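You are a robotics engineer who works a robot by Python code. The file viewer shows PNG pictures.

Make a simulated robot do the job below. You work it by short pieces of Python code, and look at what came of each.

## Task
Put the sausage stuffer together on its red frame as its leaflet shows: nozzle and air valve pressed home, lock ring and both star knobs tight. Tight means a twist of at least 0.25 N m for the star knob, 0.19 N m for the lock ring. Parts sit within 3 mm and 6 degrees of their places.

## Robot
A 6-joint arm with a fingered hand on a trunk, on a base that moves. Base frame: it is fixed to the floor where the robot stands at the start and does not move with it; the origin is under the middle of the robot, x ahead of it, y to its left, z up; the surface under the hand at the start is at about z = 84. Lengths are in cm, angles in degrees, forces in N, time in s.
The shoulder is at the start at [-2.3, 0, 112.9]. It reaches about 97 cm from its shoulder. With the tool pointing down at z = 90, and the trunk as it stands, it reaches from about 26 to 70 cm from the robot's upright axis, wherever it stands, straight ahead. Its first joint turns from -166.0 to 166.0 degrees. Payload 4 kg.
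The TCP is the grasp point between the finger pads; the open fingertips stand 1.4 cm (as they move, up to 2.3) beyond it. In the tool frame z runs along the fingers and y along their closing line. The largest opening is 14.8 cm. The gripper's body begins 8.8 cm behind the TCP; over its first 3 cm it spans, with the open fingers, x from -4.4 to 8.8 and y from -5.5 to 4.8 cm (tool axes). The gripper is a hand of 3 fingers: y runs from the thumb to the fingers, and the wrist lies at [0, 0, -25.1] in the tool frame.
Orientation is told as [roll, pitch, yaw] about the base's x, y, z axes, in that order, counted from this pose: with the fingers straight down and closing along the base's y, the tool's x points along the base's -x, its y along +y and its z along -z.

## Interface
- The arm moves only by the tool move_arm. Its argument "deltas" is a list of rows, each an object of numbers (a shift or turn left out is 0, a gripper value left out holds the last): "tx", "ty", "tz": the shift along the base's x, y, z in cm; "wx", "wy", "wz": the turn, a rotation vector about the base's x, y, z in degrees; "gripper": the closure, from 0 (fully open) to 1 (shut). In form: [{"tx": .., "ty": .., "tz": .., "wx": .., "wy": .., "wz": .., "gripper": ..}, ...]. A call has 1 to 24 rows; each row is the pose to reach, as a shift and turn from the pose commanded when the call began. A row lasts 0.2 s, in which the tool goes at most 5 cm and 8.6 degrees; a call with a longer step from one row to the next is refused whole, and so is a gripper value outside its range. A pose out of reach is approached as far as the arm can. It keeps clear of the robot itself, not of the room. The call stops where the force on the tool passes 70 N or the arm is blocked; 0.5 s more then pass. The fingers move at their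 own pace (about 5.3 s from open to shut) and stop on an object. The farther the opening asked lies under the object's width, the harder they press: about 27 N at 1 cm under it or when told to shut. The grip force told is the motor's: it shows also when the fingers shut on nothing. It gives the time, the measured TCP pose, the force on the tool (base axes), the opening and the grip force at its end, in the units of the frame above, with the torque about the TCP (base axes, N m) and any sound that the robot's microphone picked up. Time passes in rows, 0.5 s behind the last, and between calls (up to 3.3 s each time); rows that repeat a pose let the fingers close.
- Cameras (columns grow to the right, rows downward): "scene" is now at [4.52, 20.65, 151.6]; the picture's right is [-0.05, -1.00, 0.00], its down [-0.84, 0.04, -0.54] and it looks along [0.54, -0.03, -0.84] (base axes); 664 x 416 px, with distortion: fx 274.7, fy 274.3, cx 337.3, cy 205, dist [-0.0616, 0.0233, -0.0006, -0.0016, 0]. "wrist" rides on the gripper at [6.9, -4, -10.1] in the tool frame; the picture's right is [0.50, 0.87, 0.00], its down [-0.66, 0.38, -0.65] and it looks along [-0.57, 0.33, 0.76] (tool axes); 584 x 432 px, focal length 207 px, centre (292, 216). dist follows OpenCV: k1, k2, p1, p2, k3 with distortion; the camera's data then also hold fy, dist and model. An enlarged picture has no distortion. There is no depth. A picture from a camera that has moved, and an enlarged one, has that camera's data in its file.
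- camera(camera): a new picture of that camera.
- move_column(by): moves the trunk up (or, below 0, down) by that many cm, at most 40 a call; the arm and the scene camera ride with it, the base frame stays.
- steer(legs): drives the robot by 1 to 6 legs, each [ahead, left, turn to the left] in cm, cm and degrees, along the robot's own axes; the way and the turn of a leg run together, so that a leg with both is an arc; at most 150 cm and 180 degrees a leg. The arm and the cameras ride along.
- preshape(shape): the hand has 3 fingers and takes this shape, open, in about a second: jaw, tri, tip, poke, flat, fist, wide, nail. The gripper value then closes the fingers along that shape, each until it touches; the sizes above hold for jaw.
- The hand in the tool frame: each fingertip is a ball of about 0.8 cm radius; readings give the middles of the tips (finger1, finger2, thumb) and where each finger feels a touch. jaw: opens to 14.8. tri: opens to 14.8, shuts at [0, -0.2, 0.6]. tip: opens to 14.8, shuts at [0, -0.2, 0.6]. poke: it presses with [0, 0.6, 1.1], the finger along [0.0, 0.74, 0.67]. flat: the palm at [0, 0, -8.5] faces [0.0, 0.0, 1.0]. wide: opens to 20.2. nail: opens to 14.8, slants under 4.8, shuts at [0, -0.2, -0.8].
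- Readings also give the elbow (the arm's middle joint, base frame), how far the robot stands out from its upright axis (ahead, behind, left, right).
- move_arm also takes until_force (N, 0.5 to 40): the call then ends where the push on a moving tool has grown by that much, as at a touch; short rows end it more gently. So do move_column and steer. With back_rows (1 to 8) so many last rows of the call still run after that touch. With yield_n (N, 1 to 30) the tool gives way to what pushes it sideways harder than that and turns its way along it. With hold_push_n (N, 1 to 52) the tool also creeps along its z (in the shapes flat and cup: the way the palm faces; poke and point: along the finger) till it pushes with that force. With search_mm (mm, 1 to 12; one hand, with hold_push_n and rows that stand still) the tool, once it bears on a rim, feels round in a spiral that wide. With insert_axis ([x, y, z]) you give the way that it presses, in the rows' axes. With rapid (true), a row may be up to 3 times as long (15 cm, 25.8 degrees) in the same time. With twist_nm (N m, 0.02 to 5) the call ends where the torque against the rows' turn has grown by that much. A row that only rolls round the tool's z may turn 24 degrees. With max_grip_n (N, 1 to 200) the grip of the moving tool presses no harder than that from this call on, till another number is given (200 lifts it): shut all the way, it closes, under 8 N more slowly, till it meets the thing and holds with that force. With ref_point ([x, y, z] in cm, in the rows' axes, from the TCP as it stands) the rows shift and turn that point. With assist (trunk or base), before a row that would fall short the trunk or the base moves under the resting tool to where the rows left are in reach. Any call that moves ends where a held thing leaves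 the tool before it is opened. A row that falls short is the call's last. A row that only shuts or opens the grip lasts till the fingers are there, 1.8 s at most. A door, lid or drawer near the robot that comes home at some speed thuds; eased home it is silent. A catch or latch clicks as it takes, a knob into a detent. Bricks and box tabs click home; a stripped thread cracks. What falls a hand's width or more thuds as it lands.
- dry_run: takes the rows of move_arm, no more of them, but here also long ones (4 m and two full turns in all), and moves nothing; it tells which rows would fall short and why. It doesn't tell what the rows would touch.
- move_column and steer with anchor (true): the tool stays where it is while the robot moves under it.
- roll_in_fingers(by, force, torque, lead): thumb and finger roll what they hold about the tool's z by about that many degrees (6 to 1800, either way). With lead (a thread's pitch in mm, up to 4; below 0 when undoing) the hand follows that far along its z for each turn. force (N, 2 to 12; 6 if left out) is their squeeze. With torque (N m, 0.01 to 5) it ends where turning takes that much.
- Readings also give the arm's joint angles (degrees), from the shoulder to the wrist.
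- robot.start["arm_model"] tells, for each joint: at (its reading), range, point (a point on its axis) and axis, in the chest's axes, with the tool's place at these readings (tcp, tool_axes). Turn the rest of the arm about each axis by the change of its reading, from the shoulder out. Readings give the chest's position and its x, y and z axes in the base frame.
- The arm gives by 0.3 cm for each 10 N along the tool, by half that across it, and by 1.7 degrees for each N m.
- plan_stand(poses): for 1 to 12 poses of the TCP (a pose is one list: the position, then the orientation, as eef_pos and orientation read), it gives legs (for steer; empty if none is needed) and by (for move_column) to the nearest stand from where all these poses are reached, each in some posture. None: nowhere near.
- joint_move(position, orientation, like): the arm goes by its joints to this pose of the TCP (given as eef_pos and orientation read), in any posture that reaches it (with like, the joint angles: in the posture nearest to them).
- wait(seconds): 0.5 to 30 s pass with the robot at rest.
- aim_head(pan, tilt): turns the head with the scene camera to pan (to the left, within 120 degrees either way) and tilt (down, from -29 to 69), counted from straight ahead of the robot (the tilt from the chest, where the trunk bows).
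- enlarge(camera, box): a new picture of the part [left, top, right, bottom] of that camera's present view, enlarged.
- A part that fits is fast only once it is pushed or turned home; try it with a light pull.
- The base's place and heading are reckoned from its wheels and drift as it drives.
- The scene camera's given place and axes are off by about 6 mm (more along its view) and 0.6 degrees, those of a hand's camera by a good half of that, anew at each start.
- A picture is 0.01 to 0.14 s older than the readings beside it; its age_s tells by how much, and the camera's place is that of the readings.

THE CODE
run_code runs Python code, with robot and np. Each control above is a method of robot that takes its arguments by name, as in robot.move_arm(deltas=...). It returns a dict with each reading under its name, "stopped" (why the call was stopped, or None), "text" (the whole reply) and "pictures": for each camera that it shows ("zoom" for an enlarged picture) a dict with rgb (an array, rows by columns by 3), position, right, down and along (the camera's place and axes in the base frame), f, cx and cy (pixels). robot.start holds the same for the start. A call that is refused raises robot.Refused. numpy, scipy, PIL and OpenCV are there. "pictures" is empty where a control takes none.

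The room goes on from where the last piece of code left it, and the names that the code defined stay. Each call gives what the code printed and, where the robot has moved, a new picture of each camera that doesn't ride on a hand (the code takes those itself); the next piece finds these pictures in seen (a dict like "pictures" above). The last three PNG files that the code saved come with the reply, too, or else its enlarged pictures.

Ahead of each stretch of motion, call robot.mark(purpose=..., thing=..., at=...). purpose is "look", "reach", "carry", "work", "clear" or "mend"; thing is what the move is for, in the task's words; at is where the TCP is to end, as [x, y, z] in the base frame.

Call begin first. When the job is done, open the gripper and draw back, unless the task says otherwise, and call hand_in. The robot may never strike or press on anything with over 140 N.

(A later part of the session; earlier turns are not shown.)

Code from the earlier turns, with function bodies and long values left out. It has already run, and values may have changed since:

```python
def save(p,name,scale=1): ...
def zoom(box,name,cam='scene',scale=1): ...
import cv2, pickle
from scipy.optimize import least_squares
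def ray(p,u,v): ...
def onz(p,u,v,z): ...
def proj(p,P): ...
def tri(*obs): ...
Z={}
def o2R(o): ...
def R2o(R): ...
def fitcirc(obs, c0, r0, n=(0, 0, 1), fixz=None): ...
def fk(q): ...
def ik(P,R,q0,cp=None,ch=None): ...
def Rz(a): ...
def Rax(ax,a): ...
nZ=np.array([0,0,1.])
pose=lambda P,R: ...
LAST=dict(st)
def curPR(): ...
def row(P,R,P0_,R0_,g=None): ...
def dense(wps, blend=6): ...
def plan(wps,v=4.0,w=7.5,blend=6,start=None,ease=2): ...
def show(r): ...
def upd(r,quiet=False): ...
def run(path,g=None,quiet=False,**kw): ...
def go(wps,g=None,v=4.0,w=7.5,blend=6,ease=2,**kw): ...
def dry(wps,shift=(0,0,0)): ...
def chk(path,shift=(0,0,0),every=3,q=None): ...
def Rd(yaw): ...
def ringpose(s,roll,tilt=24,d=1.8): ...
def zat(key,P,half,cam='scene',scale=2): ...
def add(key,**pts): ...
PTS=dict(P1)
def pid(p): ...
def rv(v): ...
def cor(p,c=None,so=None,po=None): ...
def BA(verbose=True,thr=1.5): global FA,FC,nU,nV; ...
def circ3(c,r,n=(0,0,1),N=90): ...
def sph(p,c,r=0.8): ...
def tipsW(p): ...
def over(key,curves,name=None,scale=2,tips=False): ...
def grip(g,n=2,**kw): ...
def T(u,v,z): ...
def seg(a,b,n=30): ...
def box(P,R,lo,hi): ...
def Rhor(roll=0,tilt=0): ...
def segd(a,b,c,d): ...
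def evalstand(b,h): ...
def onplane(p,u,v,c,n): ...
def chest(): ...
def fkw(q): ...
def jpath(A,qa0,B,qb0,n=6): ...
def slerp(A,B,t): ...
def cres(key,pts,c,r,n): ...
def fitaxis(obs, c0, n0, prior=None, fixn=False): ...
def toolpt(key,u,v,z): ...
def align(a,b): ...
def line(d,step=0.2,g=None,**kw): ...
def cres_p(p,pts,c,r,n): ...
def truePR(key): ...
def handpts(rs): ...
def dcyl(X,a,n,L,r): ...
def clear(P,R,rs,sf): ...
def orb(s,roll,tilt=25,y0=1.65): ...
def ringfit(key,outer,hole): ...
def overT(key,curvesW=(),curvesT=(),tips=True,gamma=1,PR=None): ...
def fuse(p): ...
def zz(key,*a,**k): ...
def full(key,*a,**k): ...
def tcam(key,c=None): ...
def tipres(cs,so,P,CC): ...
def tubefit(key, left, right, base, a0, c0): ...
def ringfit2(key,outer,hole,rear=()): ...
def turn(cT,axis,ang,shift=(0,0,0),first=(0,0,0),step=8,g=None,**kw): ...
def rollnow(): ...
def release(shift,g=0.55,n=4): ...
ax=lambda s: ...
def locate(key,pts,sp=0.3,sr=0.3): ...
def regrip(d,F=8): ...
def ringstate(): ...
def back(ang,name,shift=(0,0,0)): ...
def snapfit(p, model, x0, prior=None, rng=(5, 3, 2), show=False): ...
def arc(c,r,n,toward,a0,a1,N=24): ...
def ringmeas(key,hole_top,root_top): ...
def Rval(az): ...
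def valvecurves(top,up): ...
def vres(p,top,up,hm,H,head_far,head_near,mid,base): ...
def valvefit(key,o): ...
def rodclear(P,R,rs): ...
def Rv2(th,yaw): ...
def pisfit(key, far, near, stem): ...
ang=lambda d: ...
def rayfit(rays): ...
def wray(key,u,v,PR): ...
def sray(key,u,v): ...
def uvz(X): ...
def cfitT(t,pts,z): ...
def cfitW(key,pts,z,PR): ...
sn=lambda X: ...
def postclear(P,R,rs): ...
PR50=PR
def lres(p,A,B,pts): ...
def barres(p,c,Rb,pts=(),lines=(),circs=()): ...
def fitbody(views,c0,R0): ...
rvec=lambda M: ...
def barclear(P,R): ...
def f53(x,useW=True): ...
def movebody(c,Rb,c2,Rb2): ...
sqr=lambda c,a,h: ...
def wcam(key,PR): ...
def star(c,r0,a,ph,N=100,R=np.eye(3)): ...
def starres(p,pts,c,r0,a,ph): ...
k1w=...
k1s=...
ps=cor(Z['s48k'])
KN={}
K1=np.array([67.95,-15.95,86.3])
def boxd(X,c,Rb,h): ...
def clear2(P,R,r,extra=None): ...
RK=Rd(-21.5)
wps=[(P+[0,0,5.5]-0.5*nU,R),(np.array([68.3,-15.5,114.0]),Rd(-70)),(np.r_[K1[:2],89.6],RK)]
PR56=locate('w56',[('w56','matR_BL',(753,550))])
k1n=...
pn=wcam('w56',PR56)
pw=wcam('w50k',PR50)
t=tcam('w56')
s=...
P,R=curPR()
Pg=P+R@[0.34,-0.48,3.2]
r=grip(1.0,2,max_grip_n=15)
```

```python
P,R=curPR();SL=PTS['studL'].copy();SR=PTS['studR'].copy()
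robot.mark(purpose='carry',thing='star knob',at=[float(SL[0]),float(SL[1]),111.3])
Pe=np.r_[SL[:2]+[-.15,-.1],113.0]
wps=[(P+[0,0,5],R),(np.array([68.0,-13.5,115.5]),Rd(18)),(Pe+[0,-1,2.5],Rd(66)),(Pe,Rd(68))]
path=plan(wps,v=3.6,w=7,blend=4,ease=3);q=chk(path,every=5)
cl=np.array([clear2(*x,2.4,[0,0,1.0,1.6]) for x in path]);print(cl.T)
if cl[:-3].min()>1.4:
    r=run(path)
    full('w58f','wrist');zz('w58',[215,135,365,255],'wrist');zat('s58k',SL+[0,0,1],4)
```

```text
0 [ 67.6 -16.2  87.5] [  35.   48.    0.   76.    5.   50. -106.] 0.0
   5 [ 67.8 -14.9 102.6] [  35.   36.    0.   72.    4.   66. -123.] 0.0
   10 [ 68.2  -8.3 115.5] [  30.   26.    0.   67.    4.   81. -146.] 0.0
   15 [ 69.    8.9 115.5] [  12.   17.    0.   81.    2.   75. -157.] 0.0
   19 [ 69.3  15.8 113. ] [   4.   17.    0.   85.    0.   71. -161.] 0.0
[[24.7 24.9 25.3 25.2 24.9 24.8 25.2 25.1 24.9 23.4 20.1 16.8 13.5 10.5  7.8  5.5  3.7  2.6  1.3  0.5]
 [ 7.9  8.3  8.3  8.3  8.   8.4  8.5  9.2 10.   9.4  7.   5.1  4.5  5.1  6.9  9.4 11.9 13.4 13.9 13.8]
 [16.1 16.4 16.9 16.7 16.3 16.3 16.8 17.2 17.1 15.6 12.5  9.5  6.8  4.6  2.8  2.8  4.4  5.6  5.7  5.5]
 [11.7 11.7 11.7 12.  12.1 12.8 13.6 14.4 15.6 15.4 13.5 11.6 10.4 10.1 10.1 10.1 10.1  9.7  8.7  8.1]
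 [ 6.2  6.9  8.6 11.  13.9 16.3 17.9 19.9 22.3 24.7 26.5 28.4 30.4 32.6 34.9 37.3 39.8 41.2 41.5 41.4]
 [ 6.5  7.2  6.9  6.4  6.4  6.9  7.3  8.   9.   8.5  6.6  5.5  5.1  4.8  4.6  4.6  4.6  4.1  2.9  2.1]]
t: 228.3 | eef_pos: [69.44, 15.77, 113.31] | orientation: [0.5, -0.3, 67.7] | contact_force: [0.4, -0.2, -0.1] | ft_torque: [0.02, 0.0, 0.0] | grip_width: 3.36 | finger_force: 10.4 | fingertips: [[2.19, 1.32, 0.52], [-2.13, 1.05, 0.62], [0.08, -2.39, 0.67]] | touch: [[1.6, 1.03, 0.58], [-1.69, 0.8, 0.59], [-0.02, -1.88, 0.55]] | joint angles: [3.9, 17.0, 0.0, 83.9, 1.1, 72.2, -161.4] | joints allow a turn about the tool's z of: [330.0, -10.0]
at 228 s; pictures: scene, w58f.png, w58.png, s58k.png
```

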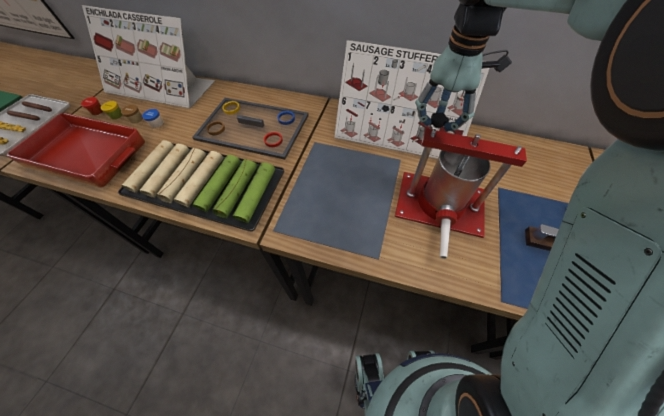

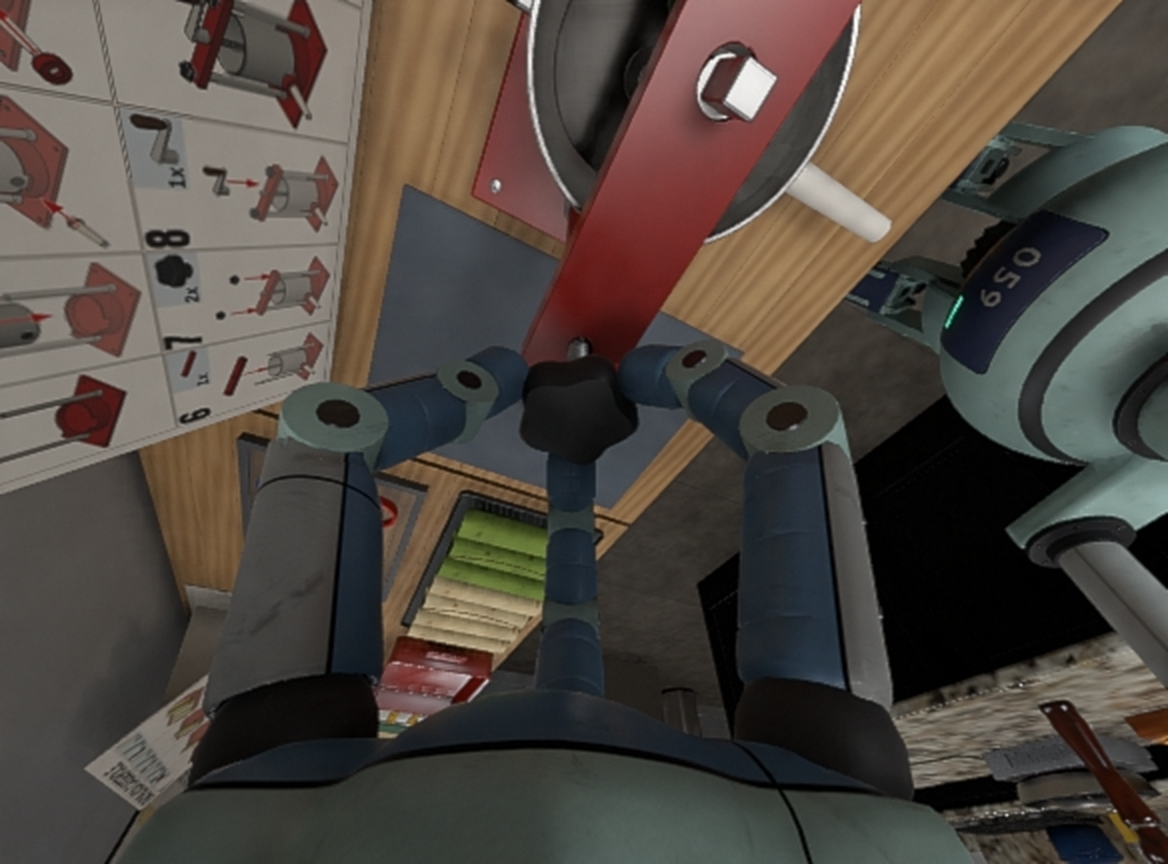

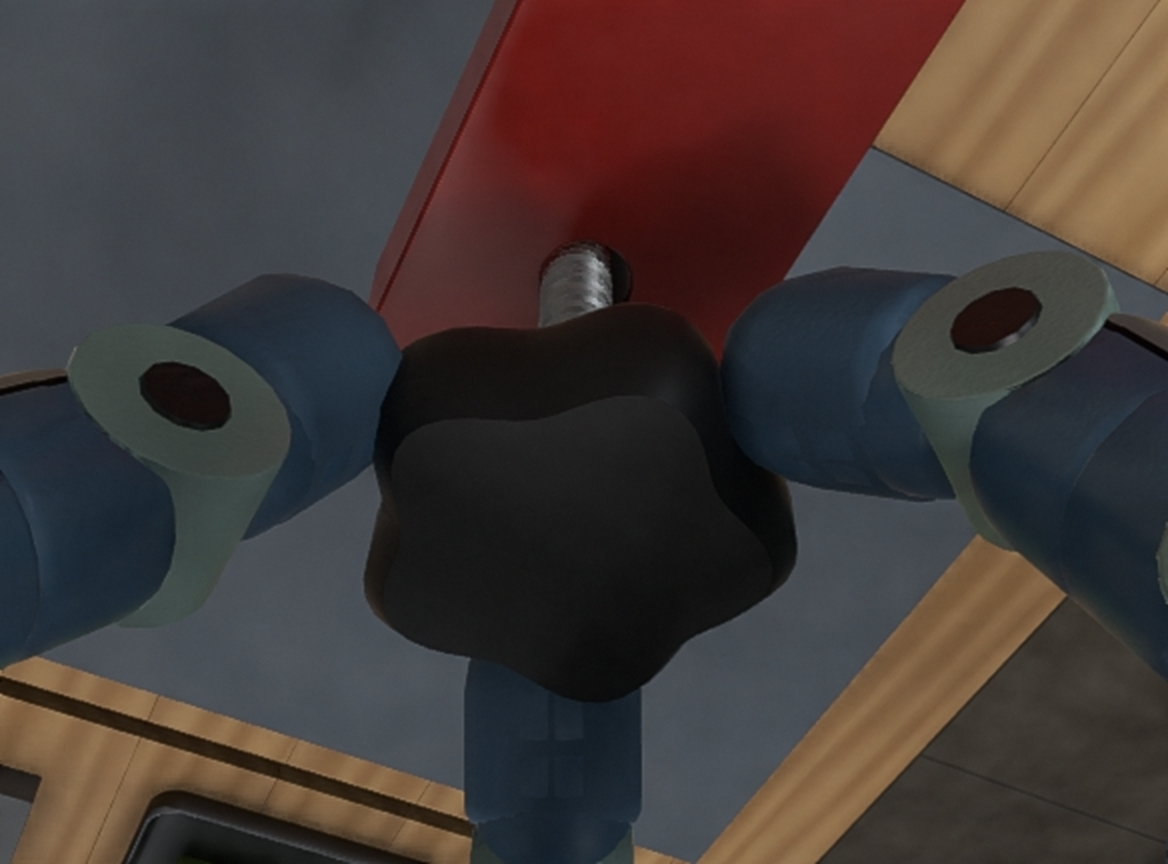

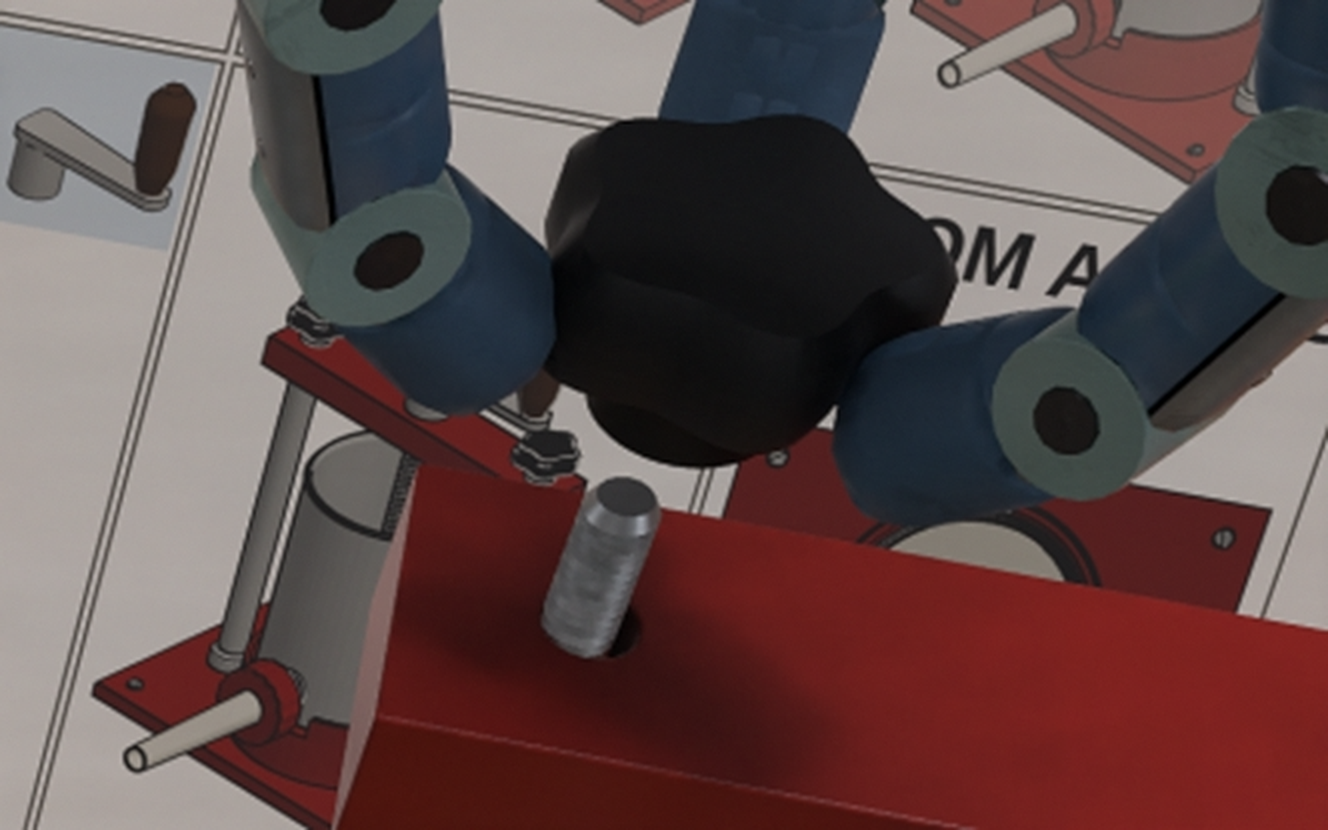

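```python
def starres3(p,pts,c,Rk,r0,a,ph):
    X=(np.array([onplane(p,u/2,v/2,c,Rk[:,2]) for u,v in pts])-c)@Rk;return np.hypot(X[:,0],X[:,1])-r0*(1+a*np.cos(5*(np.arctan2(X[:,1],X[:,0])-np.radians(ph))))
def axres(p,pts,c,n,r):
    out=[]
    for u,v in pts:
        o,d=ray(p,u/2,v/2);m=np.cross(d,n);out.append(abs((c-o)@m)/np.linalg.norm(m)-r)
    return np.array(out)
def knobfit(kw,kf,ks,S,starW,starS,bossS,studW,ptsF):
    P,R=Z[kw]['eef'];ps=cor(Z[ks])
    def f(x):
        PR=(P+x[8:11],rv(x[11:14])@R);pw=wcam(kw,PR);pf=wcam(kf,PR);c=x[:3];Rk=rv([x[3],x[4],0])
        r=[starres3(pw,starW,c,Rk,*x[5:8])/.03,starres3(ps,starS,c,Rk,*x[5:8])/.04,axres(pw,studW,S,nZ,.39)/.015]
        if bossS: r.append(cres_p(ps,bossS,c-x[14]*Rk[:,2],.94,Rk[:,2])/1.5)
        r+=[(proj(pf,X)[0]-np.array(uv)/2)/.6 for X,uv in ptsF]
        return np.concatenate(r+[x[8:11]/.3,x[11:14]/.3,x[3:5]/1.5,[(x[14]-2.4)/.1,(x[5]-1.625)/.02]])
    s=min([least_squares(f,np.r_[P,0,0,1.625,.11,ph,np.zeros(6),2.4]) for ph in (0,18,36,54)],key=lambda s:s.cost);x=s.x
    sd=np.sqrt(np.diag(np.linalg.inv(s.jac.T@s.jac)));print(np.round(s.fun,1));print(x,'sd',sd[:5])
    Rk=rv([x[3],x[4],0]);cb=x[:3]-x[14]*Rk[:,2];PR=(P+x[8:11],rv(x[11:14])@R)
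    print('bottom - stud',cb-S,'top in tool',PR[1].T@(x[:3]-PR[0]),'axis in tool',np.degrees(PR[1].T@Rk[:,2])[:2]);return cb,Rk,PR
S=onz(cor(Z['s58k']),625/2,496/2,109.9);print(uvz(S))
ROD=onz(cor(Z['s56']),692/2,345/2,110.7);print(uvz(ROD))
cb,Rk,PR58=knobfit('w58','w58f','s58k',S,[(392,470),(405,437),(440,419),(490,420),(530,420),(580,407),(630,396),(675,408),(700,445),(712,490),(740,522),(770,560),(765,600),(720,627),(685,645),(650,680),(595,702),(545,688),(505,665),(440,652),(395,630),(385,595),(398,545)],
 [(640,118),(700,124),(760,118),(800,114),(850,140),(880,185),(930,222),(948,255),(920,281),(880,290),(845,322),(800,336),(740,320),(690,295),(620,280),(578,250),(588,210),(602,170),(606,135)],[(589,405),(610,437),(655,460),(700,467)],[(541,280),(538,325),(613,270),(612,305)],[(ROD,(750,88)),(PTS['screwBL'],(496,185)),(PTS['matL_BR'],(406,183))])
zz('w58q',[335,10,405,70],'wrist')
```

```text
[  0.06   9.19 109.9 ]
[  0.03  -0.   110.7 ]
[-0.4 -0.1  0.3 -0.2  0.4  0.   0.  -0.1 -1.  -1.  -0.2 -0.4  0.5 -0.   0.5  0.2 -0.6 -0.4 -0.3  0.3  0.3 -0.8  0.3  0.2 -0.1 -0.1  0.6 -0.8 -0.3  0.3  1.2
  1.9  0.3  0.5 -1.  -0.8 -0.4  0.7  1.6  1.4 -0.9 -1.3  0.7  1.1  1.9  0.7  0.1  0.2 -0.3 -0.5  0.4  0.1  0.5  0.1  0.3  0.3  0.9 -0.6 -0.6  1.2 -0.3 -0.7
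  0.2  1.2 -1.4 -0.2]
[ 69.587  15.654 113.321   0.237   1.757   1.621   0.111 107.667   0.27   -0.194  -0.187   0.352  -0.076  -0.223   2.263] sd [0.015 0.015 0.016 0.341 0.349]
bottom - stud [-0.01  -0.25   1.159] top in tool [-0.027  0.145 -0.196] axis in tool [-1.109 -1.15 ]
at 228 s; pictures: w58q.png
```

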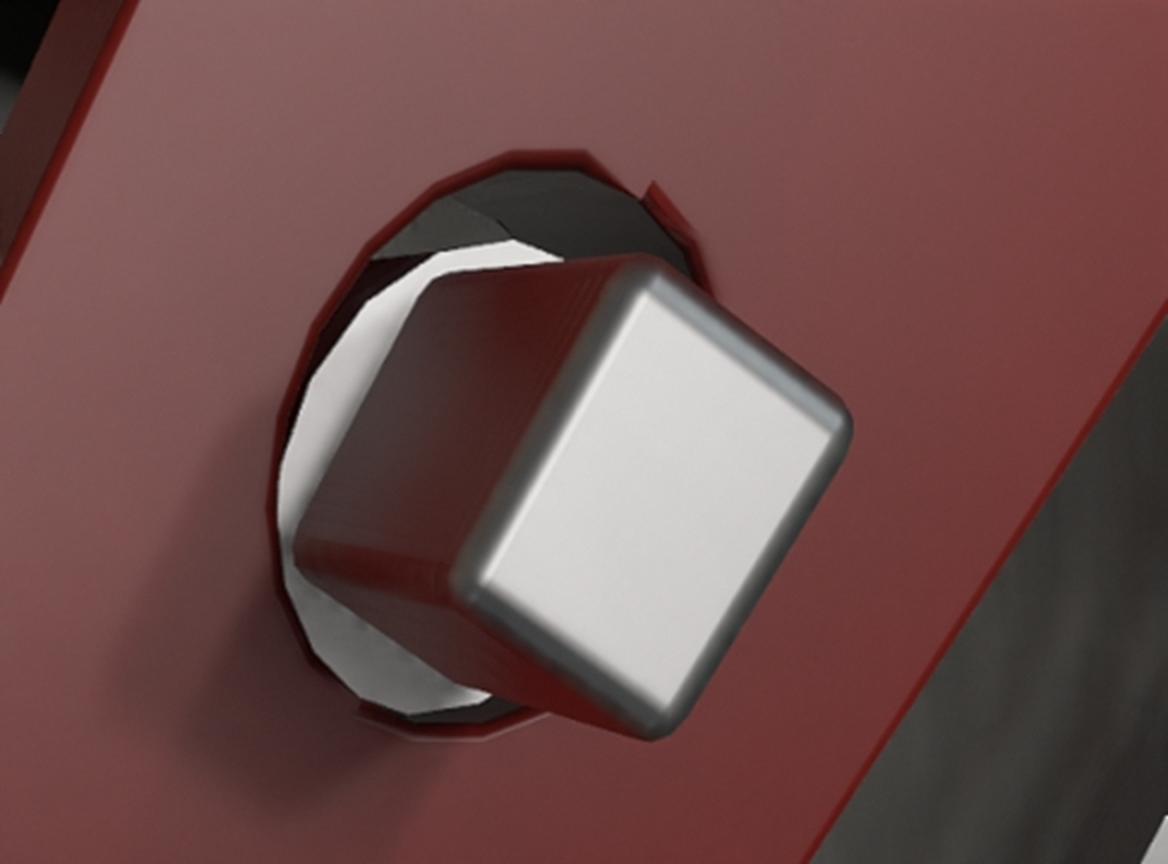

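```python
pq=wcam('w58q',PR58);cw=np.array([onz(pq,u/2,v/2,110.7) for u,v in [(646,288),(833,432),(668,712),(480,583)]]);print('square',[round(ang(cw[(i+1)%4]-cw[i])%90,1) for i in range(4)],uvz(cw.mean(0)))
P,R=curPR();R1=Rd(68);d=np.array([-0.03,0.25,0])
zs=np.r_[0.2,0.5,0.8,1.0,1.15,1.3,1.45,1.6,1.8,2.0,2.2,2.35,2.5,2.65,2.8,2.95]
r=upd(robot.move_arm(deltas=[row(P+d-z*nZ,R1,P,R) for z in zs],until_force=2.5))
print(curPR()[0]-P)
zz('w59',[215,135,365,255],'wrist');zat('s59k',SL+[0,0,1],4)
```

```text
square [np.float64(71.4), np.float64(72.7), np.float64(72.3), np.float64(71.6)] [  0.01   0.04 110.7 ]
t: 230.3 | eef_pos: [69.28, 15.96, 111.85] | orientation: [0.0, -0.1, 68.1] | contact_force: [1.3, 0.1, -0.3] | ft_torque: [0.01, -0.02, 0.01] | grip_width: 3.32 | finger_force: 11.2 | fingertips: [[2.12, 1.18, 0.58], [-2.06, 1.16, 0.58], [0.08, -2.39, 0.67]] | touch: [[1.71, 0.96, 0.63], [-1.6, 0.79, 0.57], [0.03, -1.87, 0.59]] | joint angles: [3.4, 16.9, 0.0, 86.3, 0.5, 69.4, -161.2] | joints allow a turn about the tool's z of: [330.0, -10.0] | stopped in row 7: the force on the tool changed by as much as was asked; the commanded pose now lies on the row's line, as far along as the tool got
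[-0.16  0.19 -1.46]
at 230 s; pictures: scene, w59.png, s59k.png
```

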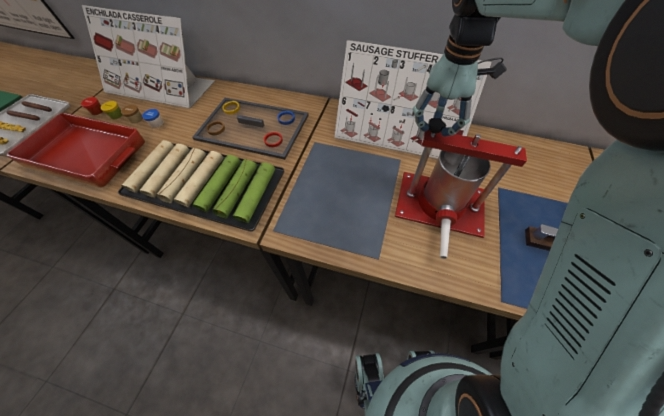

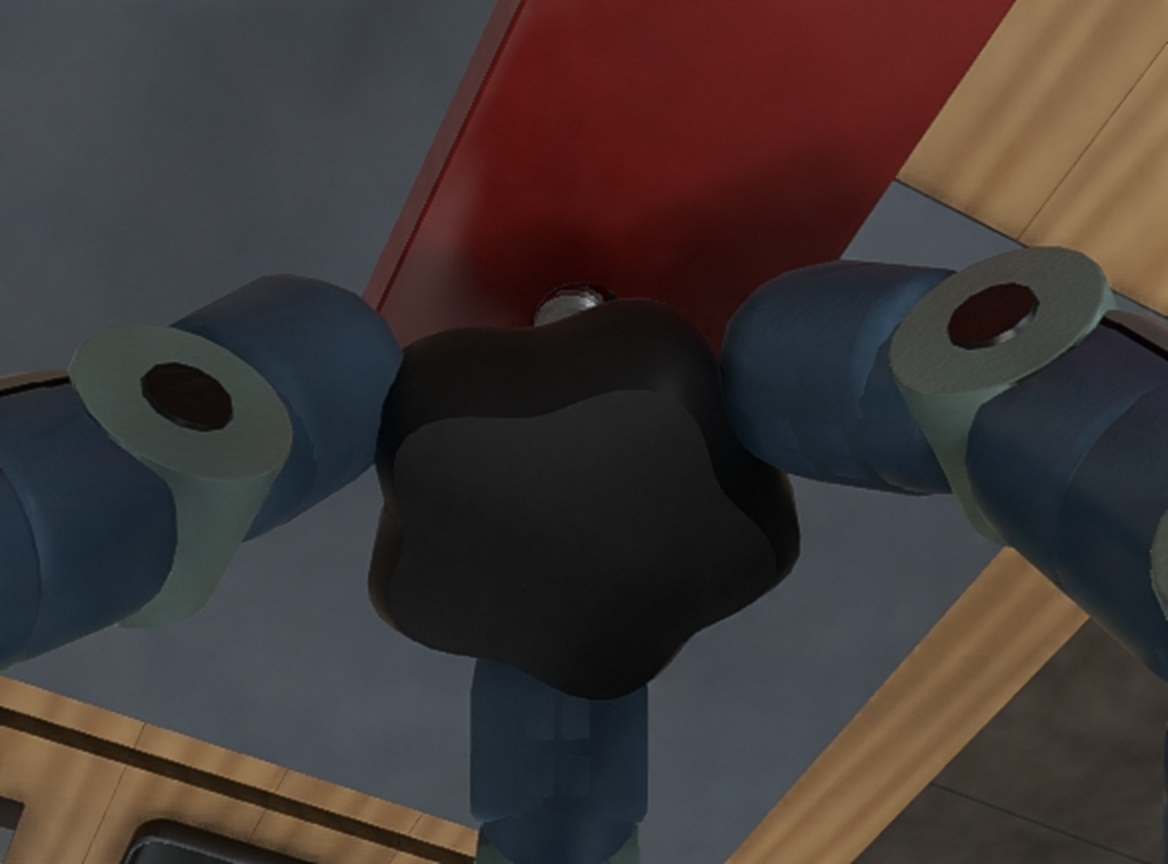

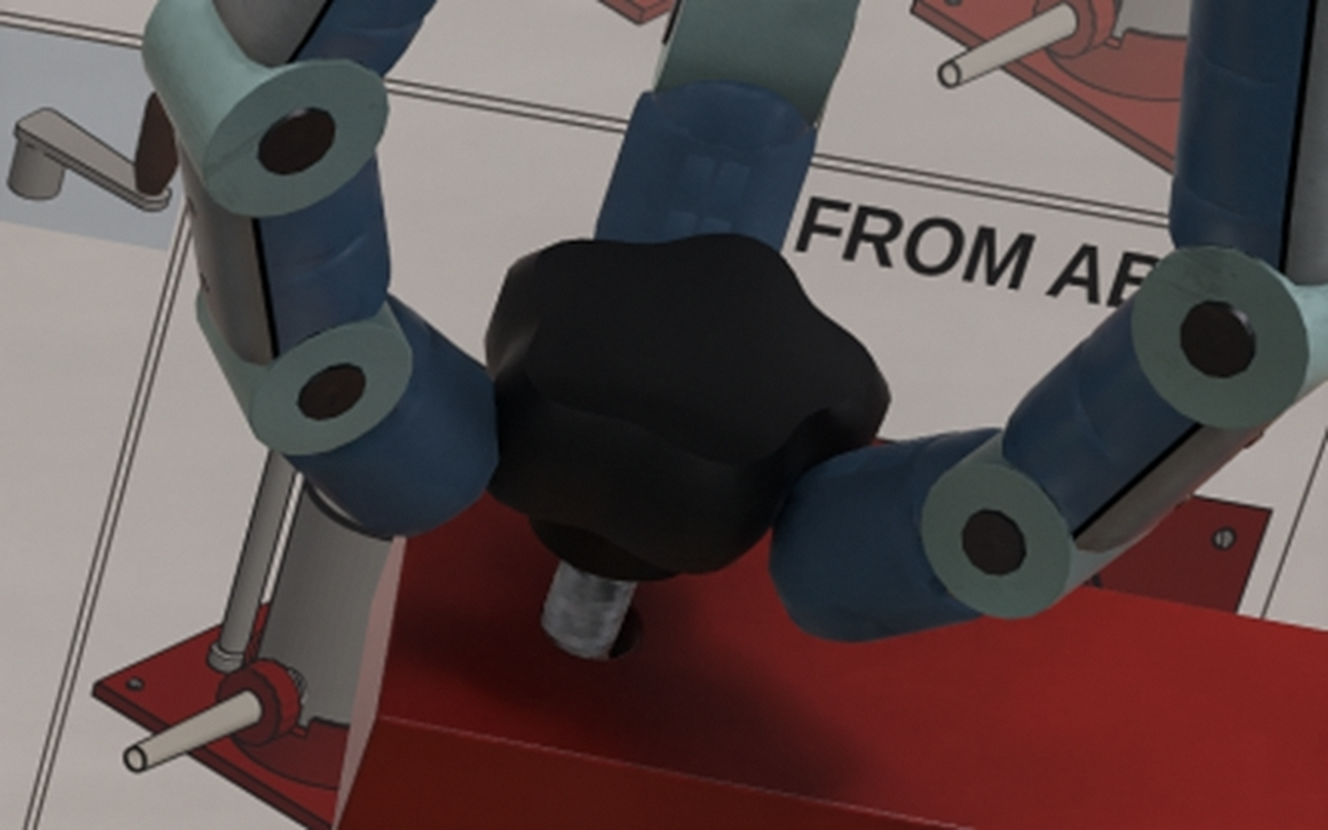

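```python
def snapstar(p,c,Rk,ph,gam=True):
    a,b=np.linalg.svd(np.eye(3)-np.outer(*(2*[(c-p['position'])/np.linalg.norm(c-p['position'])])))[0].T[:2]
    x,e=snapfit(p,lambda x:[star(c+x[0]*a+x[1]*b,1.625+x[3],.111,ph+x[2],R=Rk)],np.zeros(4),rng=(6,3,2));return c+x[0]*a+x[1]*b,x,e
full('w59f','wrist');zz('w59q',[335,10,425,80],'wrist')
ps9=cor(Z['s59k']);ps8=cor(Z['s58k'])
c8=np.array([69.587,15.654,113.321]);uv8=proj(ps8,c8)[0]*2;uv9=uv8+[-65,121];
o,d=ray(ps9,*(uv9/2))
for z in (111.85,111.95,112.05,112.15): print(z,onz(ps9,*(uv9/2),z)-S)
for z in (109.6,109.75,109.9):
    s=least_squares(lambda x:cres_p(ps9,[(531,520),(550,552),(600,576),(640,581),(675,577)],np.r_[x,z],.94,nZ),S[:2]);print(z,s.x-S[:2],s.fun)
```

```text
111.85 [ 0.068 -0.067  1.95 ]
111.95 [-0.047 -0.009  2.05 ]
112.05 [-0.162  0.048  2.15 ]
112.15 [-0.278  0.106  2.25 ]
109.6 [ 0.015 -0.054] [-0.423  0.83  -0.265 -0.488  0.273]
109.75 [-0.145  0.026] [-0.46   0.85  -0.235 -0.481  0.232]
109.9 [-0.305  0.105] [-0.487  0.87  -0.203 -0.48   0.182]
at 230 s; pictures: w59f.png, w59q.png
```

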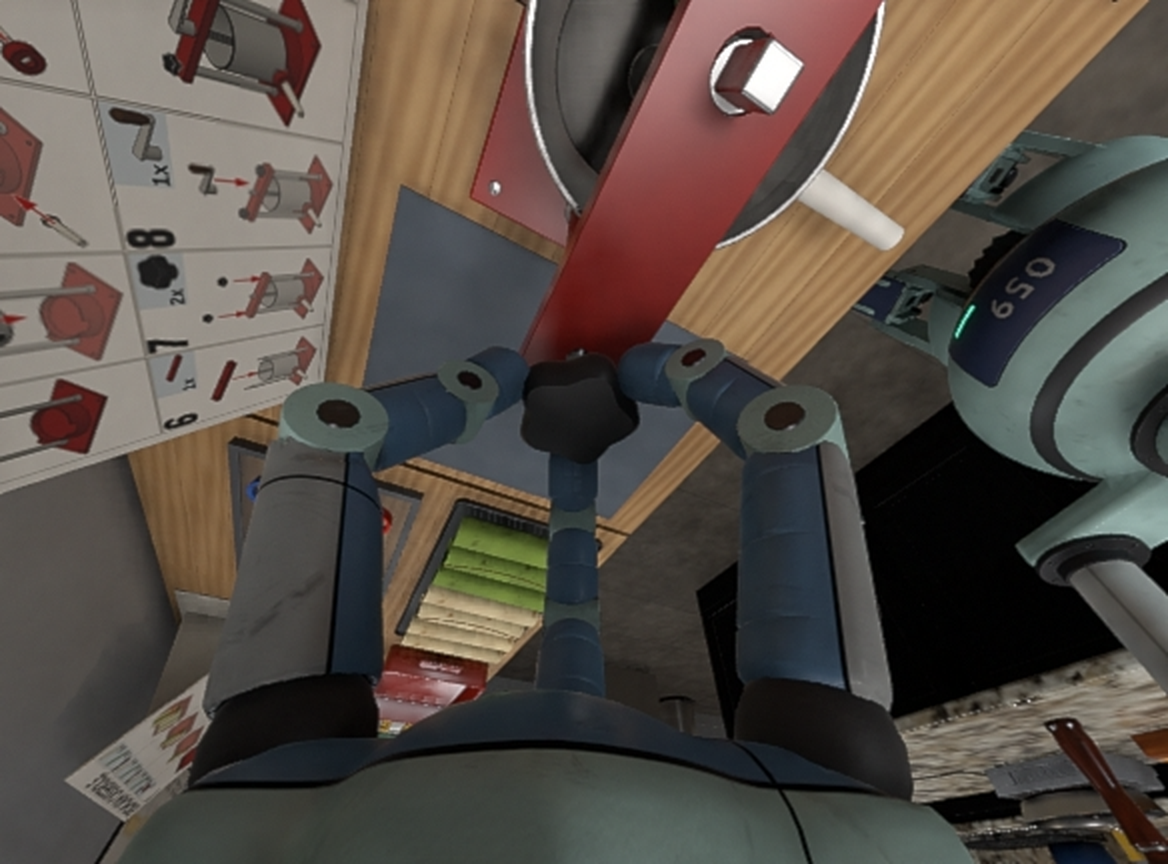

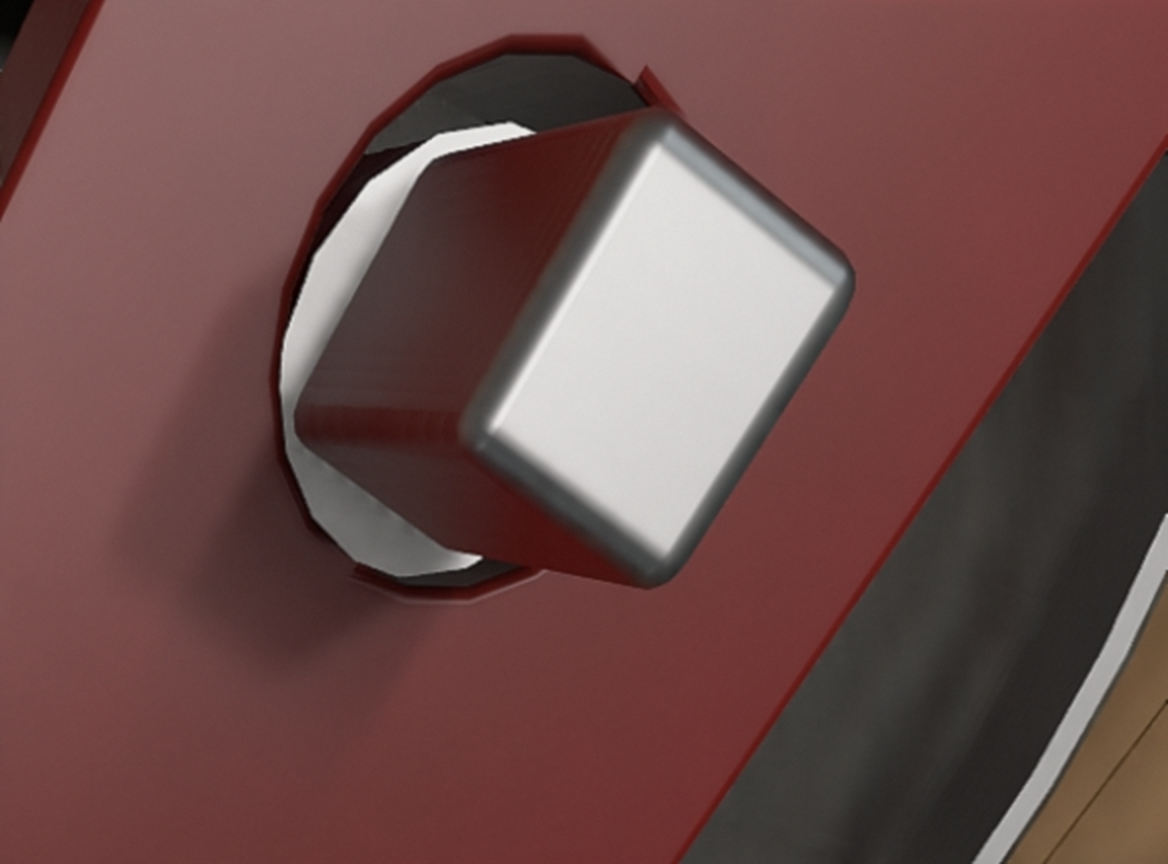

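```python
sW=np.array([(392,470),(405,437),(440,419),(490,420),(530,420),(580,407),(630,396),(675,408),(700,445),(712,490),(740,522),(770,560),(765,600),(720,627),(685,645),(650,680),(595,702),(545,688),(505,665),(440,652),(395,630),(385,595),(398,545)],float)
sS=np.array([(640,118),(700,124),(760,118),(800,114),(850,140),(880,185),(930,222),(948,255),(920,281),(880,290),(845,322),(800,336),(740,320),(690,295),(620,280),(578,250),(588,210),(602,170),(606,135)],float)
def track(k0,k1,box,init):
    g=lambda k:cv2.GaussianBlur(np.sqrt(Z[k]['rgb'].astype(np.float32).mean(2)),(0,0),1)
    a,b=g(k0),g(k1);x0,y0,x1,y1=[v//2 for v in box];M=np.array([[1,0,x0+init[0]/2],[0,1,y0+init[1]/2]],np.float32)
    cc,M=cv2.findTransformECC(np.minimum(a[y0:y1,x0:x1],7),np.minimum(b,7),M,cv2.MOTION_AFFINE,(3,200,1e-6),None,1);print(round(cc,3));return lambda p:(np.c_[np.array(p)/2-[x0,y0],np.ones(len(p))]@M.T)*2
fW=track('w58','w59',(380,360,790,690),(3,-3));fS=track('s58k','s59k',(570,115,930,400),(-65,121));print((fW(sW)-sW).mean(0),(fS(sS)-sS).mean(0))
uvr=proj(tcam('w59f'),np.mean([onz(tcam('w59q'),u/2,v/2,1) for u,v in [(660,141),(838,287),(668,558),(493,431)]],0))[0]*2
cb,Rk,PR59=knobfit('w59','w59f','s59k',S,fW(sW),fS(sS),[(531,520),(550,552),(600,576),(640,581),(675,577)],[(534,320)],[(ROD,uvr),(PTS['screwBL'],(495,187)),(PTS['matL_BR'],(401,184))])
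```

```text
0.994
0.985
[ 3.159 -2.58 ] [-64.664 120.99 ]
[-0.4 -0.2  0.2 -0.2  0.4  0.1  0.1  0.1 -0.8 -0.8  0.1 -0.1  0.4 -0.2  0.4  0.2 -0.7 -0.3 -0.2  0.6  0.5 -0.8  0.3  0.2 -0.1 -0.3  0.5 -0.7 -0.3  0.2  0.9
  1.6  0.1  0.  -1.3 -0.6 -0.4  0.7  1.8  1.6 -1.  -1.4 -0.2 -0.3  0.5 -0.2 -0.4 -0.1 -0.   0.  -0.4  0.2  0.4  0.2  1.1 -0.5 -0.1  0.9  0.1 -0.   0.1  0.7
 -1.3 -0.1]
[ 69.462  15.903 111.963   0.224   1.075   1.624   0.111  37.207   0.336  -0.15   -0.028   0.27    0.036  -0.012   2.271] sd [0.018 0.015 0.018 0.345 0.359]
bottom - stud [-0.108 -0.001 -0.208] top in tool [-0.029  0.177 -0.141] axis in tool [-0.53  -0.947]
at 230 s; pictures: none, as the robot has not moved
```

```python
P,R=curPR()
zs=np.r_[0.0,0.1,0.25,0.4,0.55,0.7,0.85,1.0,1.15,1.3,1.45]
r=upd(robot.move_arm(deltas=[{'tx':0.13,'tz':float(-z)} for z in zs],until_force=4.0))
print(curPR()[0]-P)
zz('w60',[215,135,365,255],'wrist');zat('s60k',SL+[0,0,1],4)
```

```text
t: 232.8 | eef_pos: [69.39, 15.97, 110.97] | orientation: [0.0, -0.1, 68.2] | contact_force: [1.3, 0.1, 0.9] | ft_torque: [-0.01, -0.05, 0.04] | grip_width: 3.42 | finger_force: 14.7 | fingertips: [[2.14, 1.23, 0.52], [-2.08, 1.05, 0.6], [0.03, -2.38, 0.5]] | touch: [[1.76, 1.0, 0.48], [-1.72, 0.84, 0.65], [-0.01, -1.81, 0.54]] | joint angles: [3.4, 17.4, 0.0, 87.1, 0.5, 68.1, -161.2] | joints allow a turn about the tool's z of: [330.0, -10.0] | stopped in row 10: the force on the tool changed by as much as was asked; the commanded pose now lies on the row's line, as far along as the tool got
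[ 0.11  0.01 -0.88]
at 233 s; pictures: scene, w60.png, s60k.png
```

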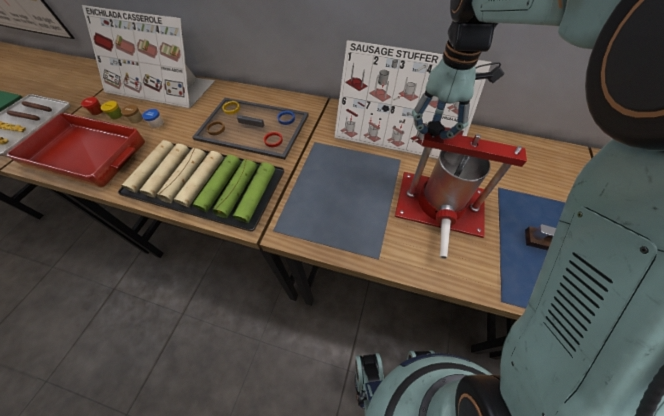

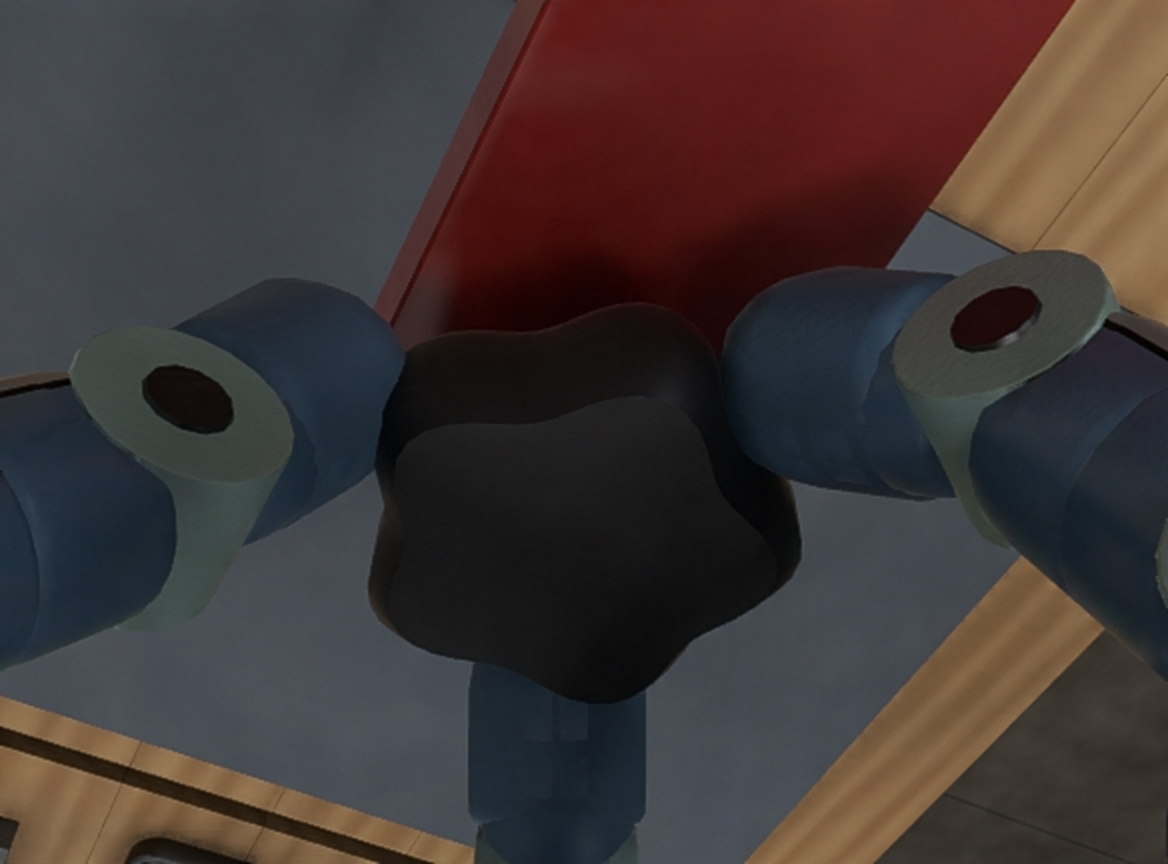

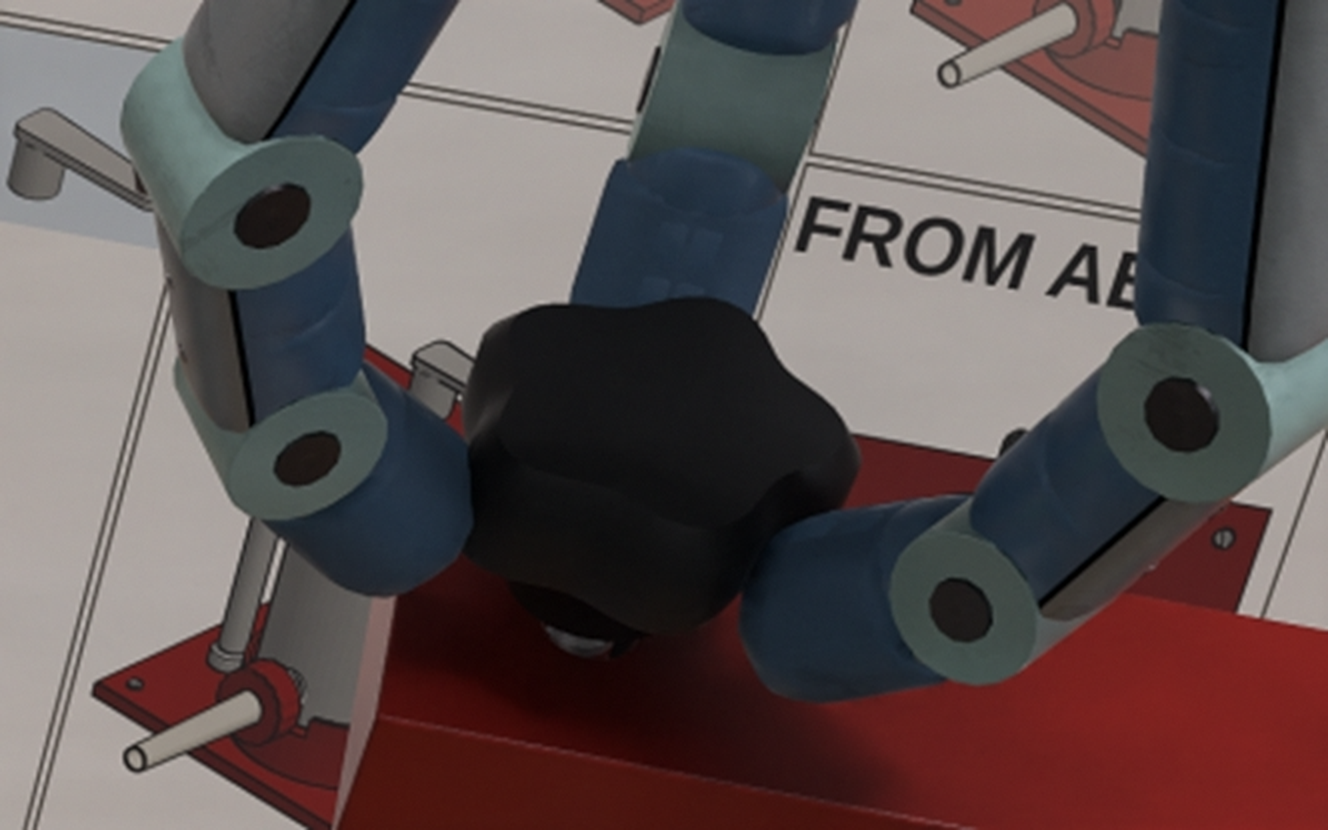

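```python
P,R=curPR();robot.mark(purpose='work',thing='star knob',at=[float(P[0]),float(P[1]),110.5])
cK=np.array([0.09,0.02,0])
try:
    r=turn(cK,-nZ,325,shift=(0,0,-0.18),first=(0.05,0,-0.12),step=18,twist_nm=0.15)
except robot.Refused as e: print(e)
print(curPR()[0]-P)
zz('w61',[215,135,365,255],'wrist');zat('s61k',SL+[0,0,1],4)
```

```text
t: 237.1 | eef_pos: [69.32, 16.1, 110.94] | orientation: [-0.6, -0.3, 103.1] | contact_force: [0.6, -2.0, 2.8] | ft_torque: [0.0, -0.02, 0.05] | grip_width: 3.45 | finger_force: 15.2 | fingertips: [[2.24, 1.19, 0.4], [-2.08, 1.05, 0.6], [0.03, -2.38, 0.5]] | touch: [[1.81, 0.95, 0.5], [-1.57, 0.85, 0.62], [-0.07, -1.95, 0.43]] | joint angles: [3.4, 17.1, 0.0, 87.7, 0.8, 67.5, 163.9] | joints allow a turn about the tool's z of: [0.0, -330.0]
[-0.07  0.13 -0.03]
at 237 s; pictures: scene, w61.png, s61k.png
```

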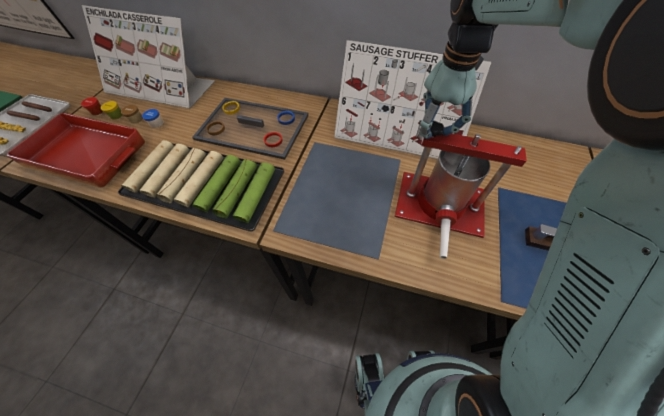

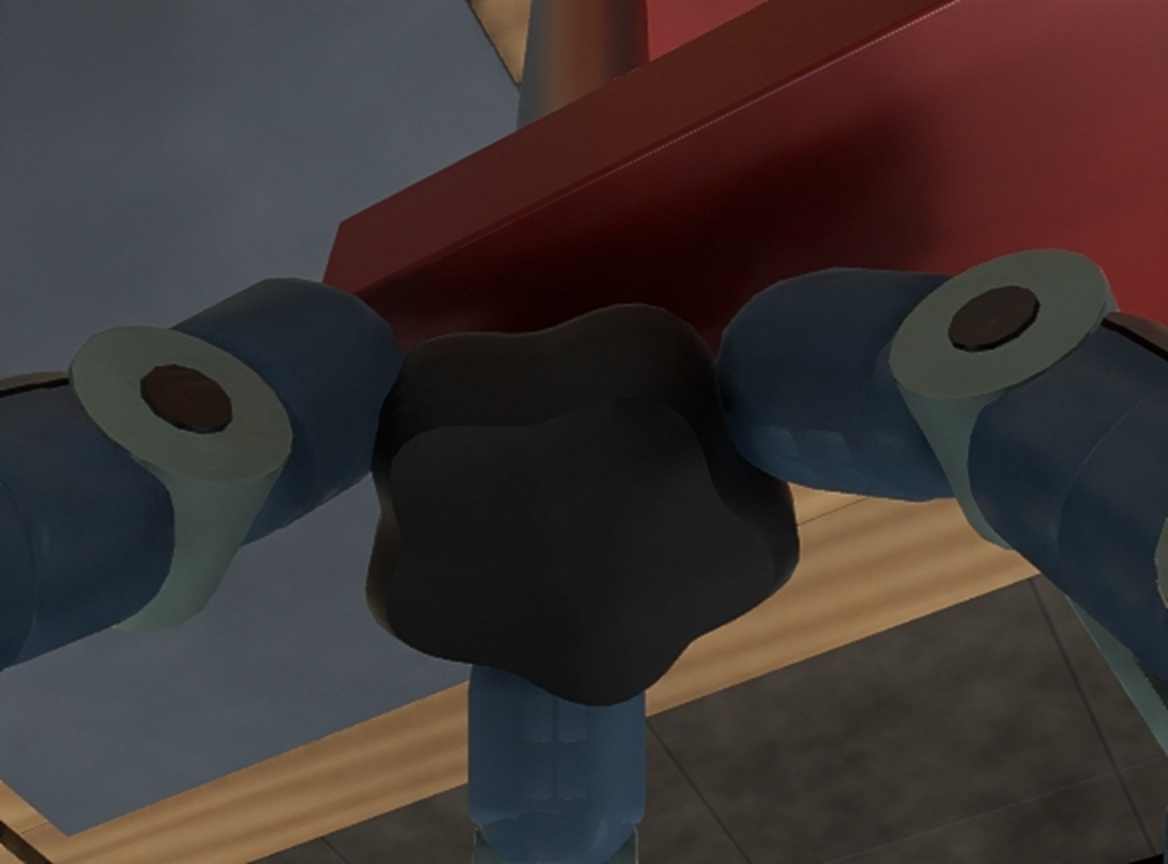

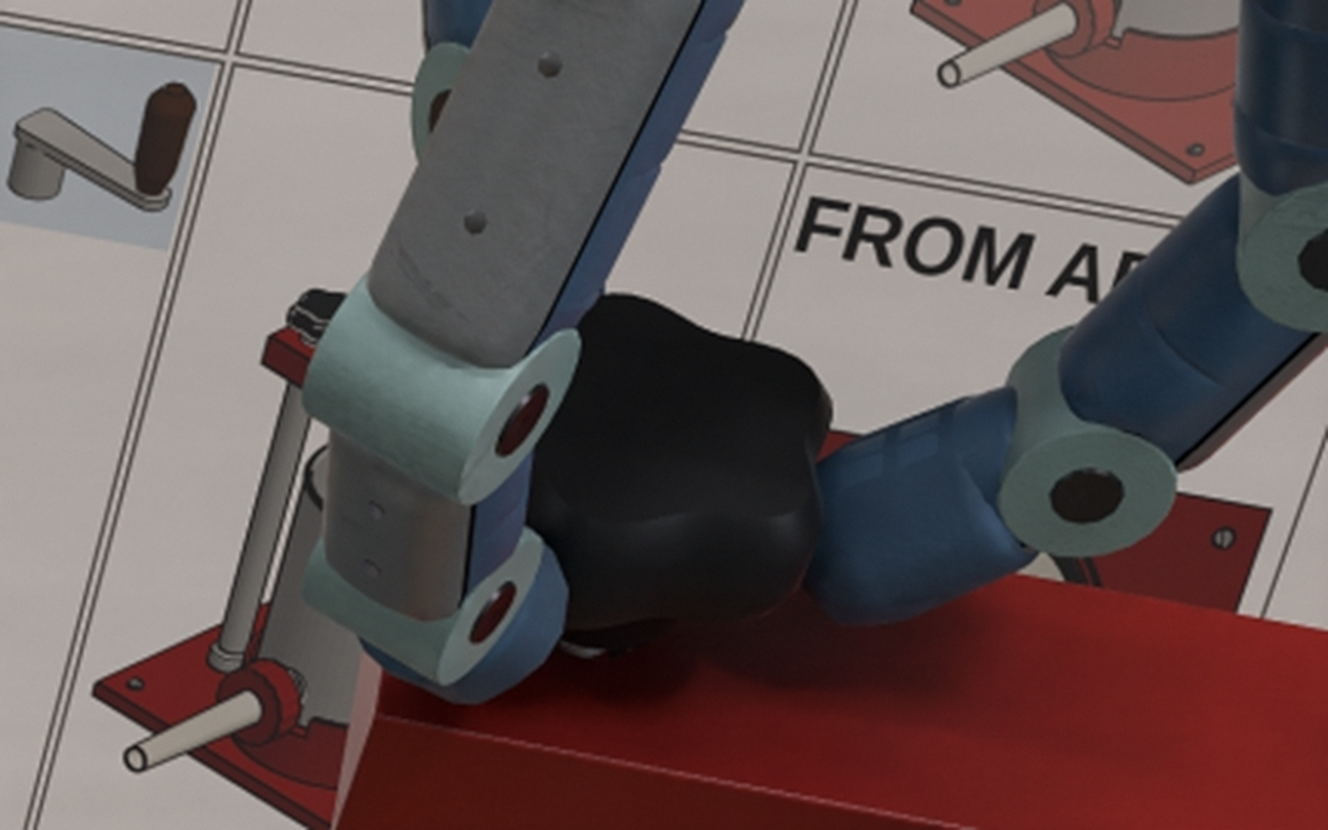

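```python
def rewind(a,shift=(0,0,0),g=0.655,grip_n=15):
    n=int(np.ceil(a/23))+1;f=np.cumsum([0.5]+[1]*(n-2)+[0.5]);f/=f[-1];s=np.array(shift,float)
    mk=lambda t,gg:dict(tx=float(s[0]*t),ty=float(s[1]*t),tz=float(s[2]*t),wz=float(a*t),gripper=gg)
    return upd(robot.move_arm(deltas=[{'gripper':g}]+[mk(t,g) for t in f]+[mk(1,1.0)],max_grip_n=grip_n))
def tipc():
    X=np.array(LAST['fingertips'])[:,:2];s=least_squares(lambda x:np.hypot(*(X-x[:2]).T)-x[2],[0,0,2.4]);return np.r_[s.x[:2],0]
P,R=curPR()
r=rewind(325,R@cK+[0,-0.03,0.05]);print(tipc())
zz('w62',[215,135,365,255],'wrist');zat('s62k',SL+[0,0,1],4)
```

```text
t: 243.9 | eef_pos: [69.4, 15.97, 110.66] | orientation: [0.1, -0.1, 68.0] | contact_force: [-3.2, 0.6, 0.6] | ft_torque: [0.0, 0.05, 0.07] | grip_width: 3.59 | finger_force: 14.9 | fingertips: [[2.07, 1.33, 0.5], [-1.91, 1.28, 0.49], [0.03, -2.38, 0.5]] | touch: [[1.72, 1.05, 0.44], [-1.51, 0.89, 0.54], [-0.01, -1.9, 0.51]] | joint angles: [3.4, 17.7, 0.0, 87.2, 0.5, 67.9, -160.9] | joints allow a turn about the tool's z of: [330.0, -10.0]
[ 0.096 -0.001  0.   ]
at 244 s; pictures: scene, w62.png, s62k.png
```

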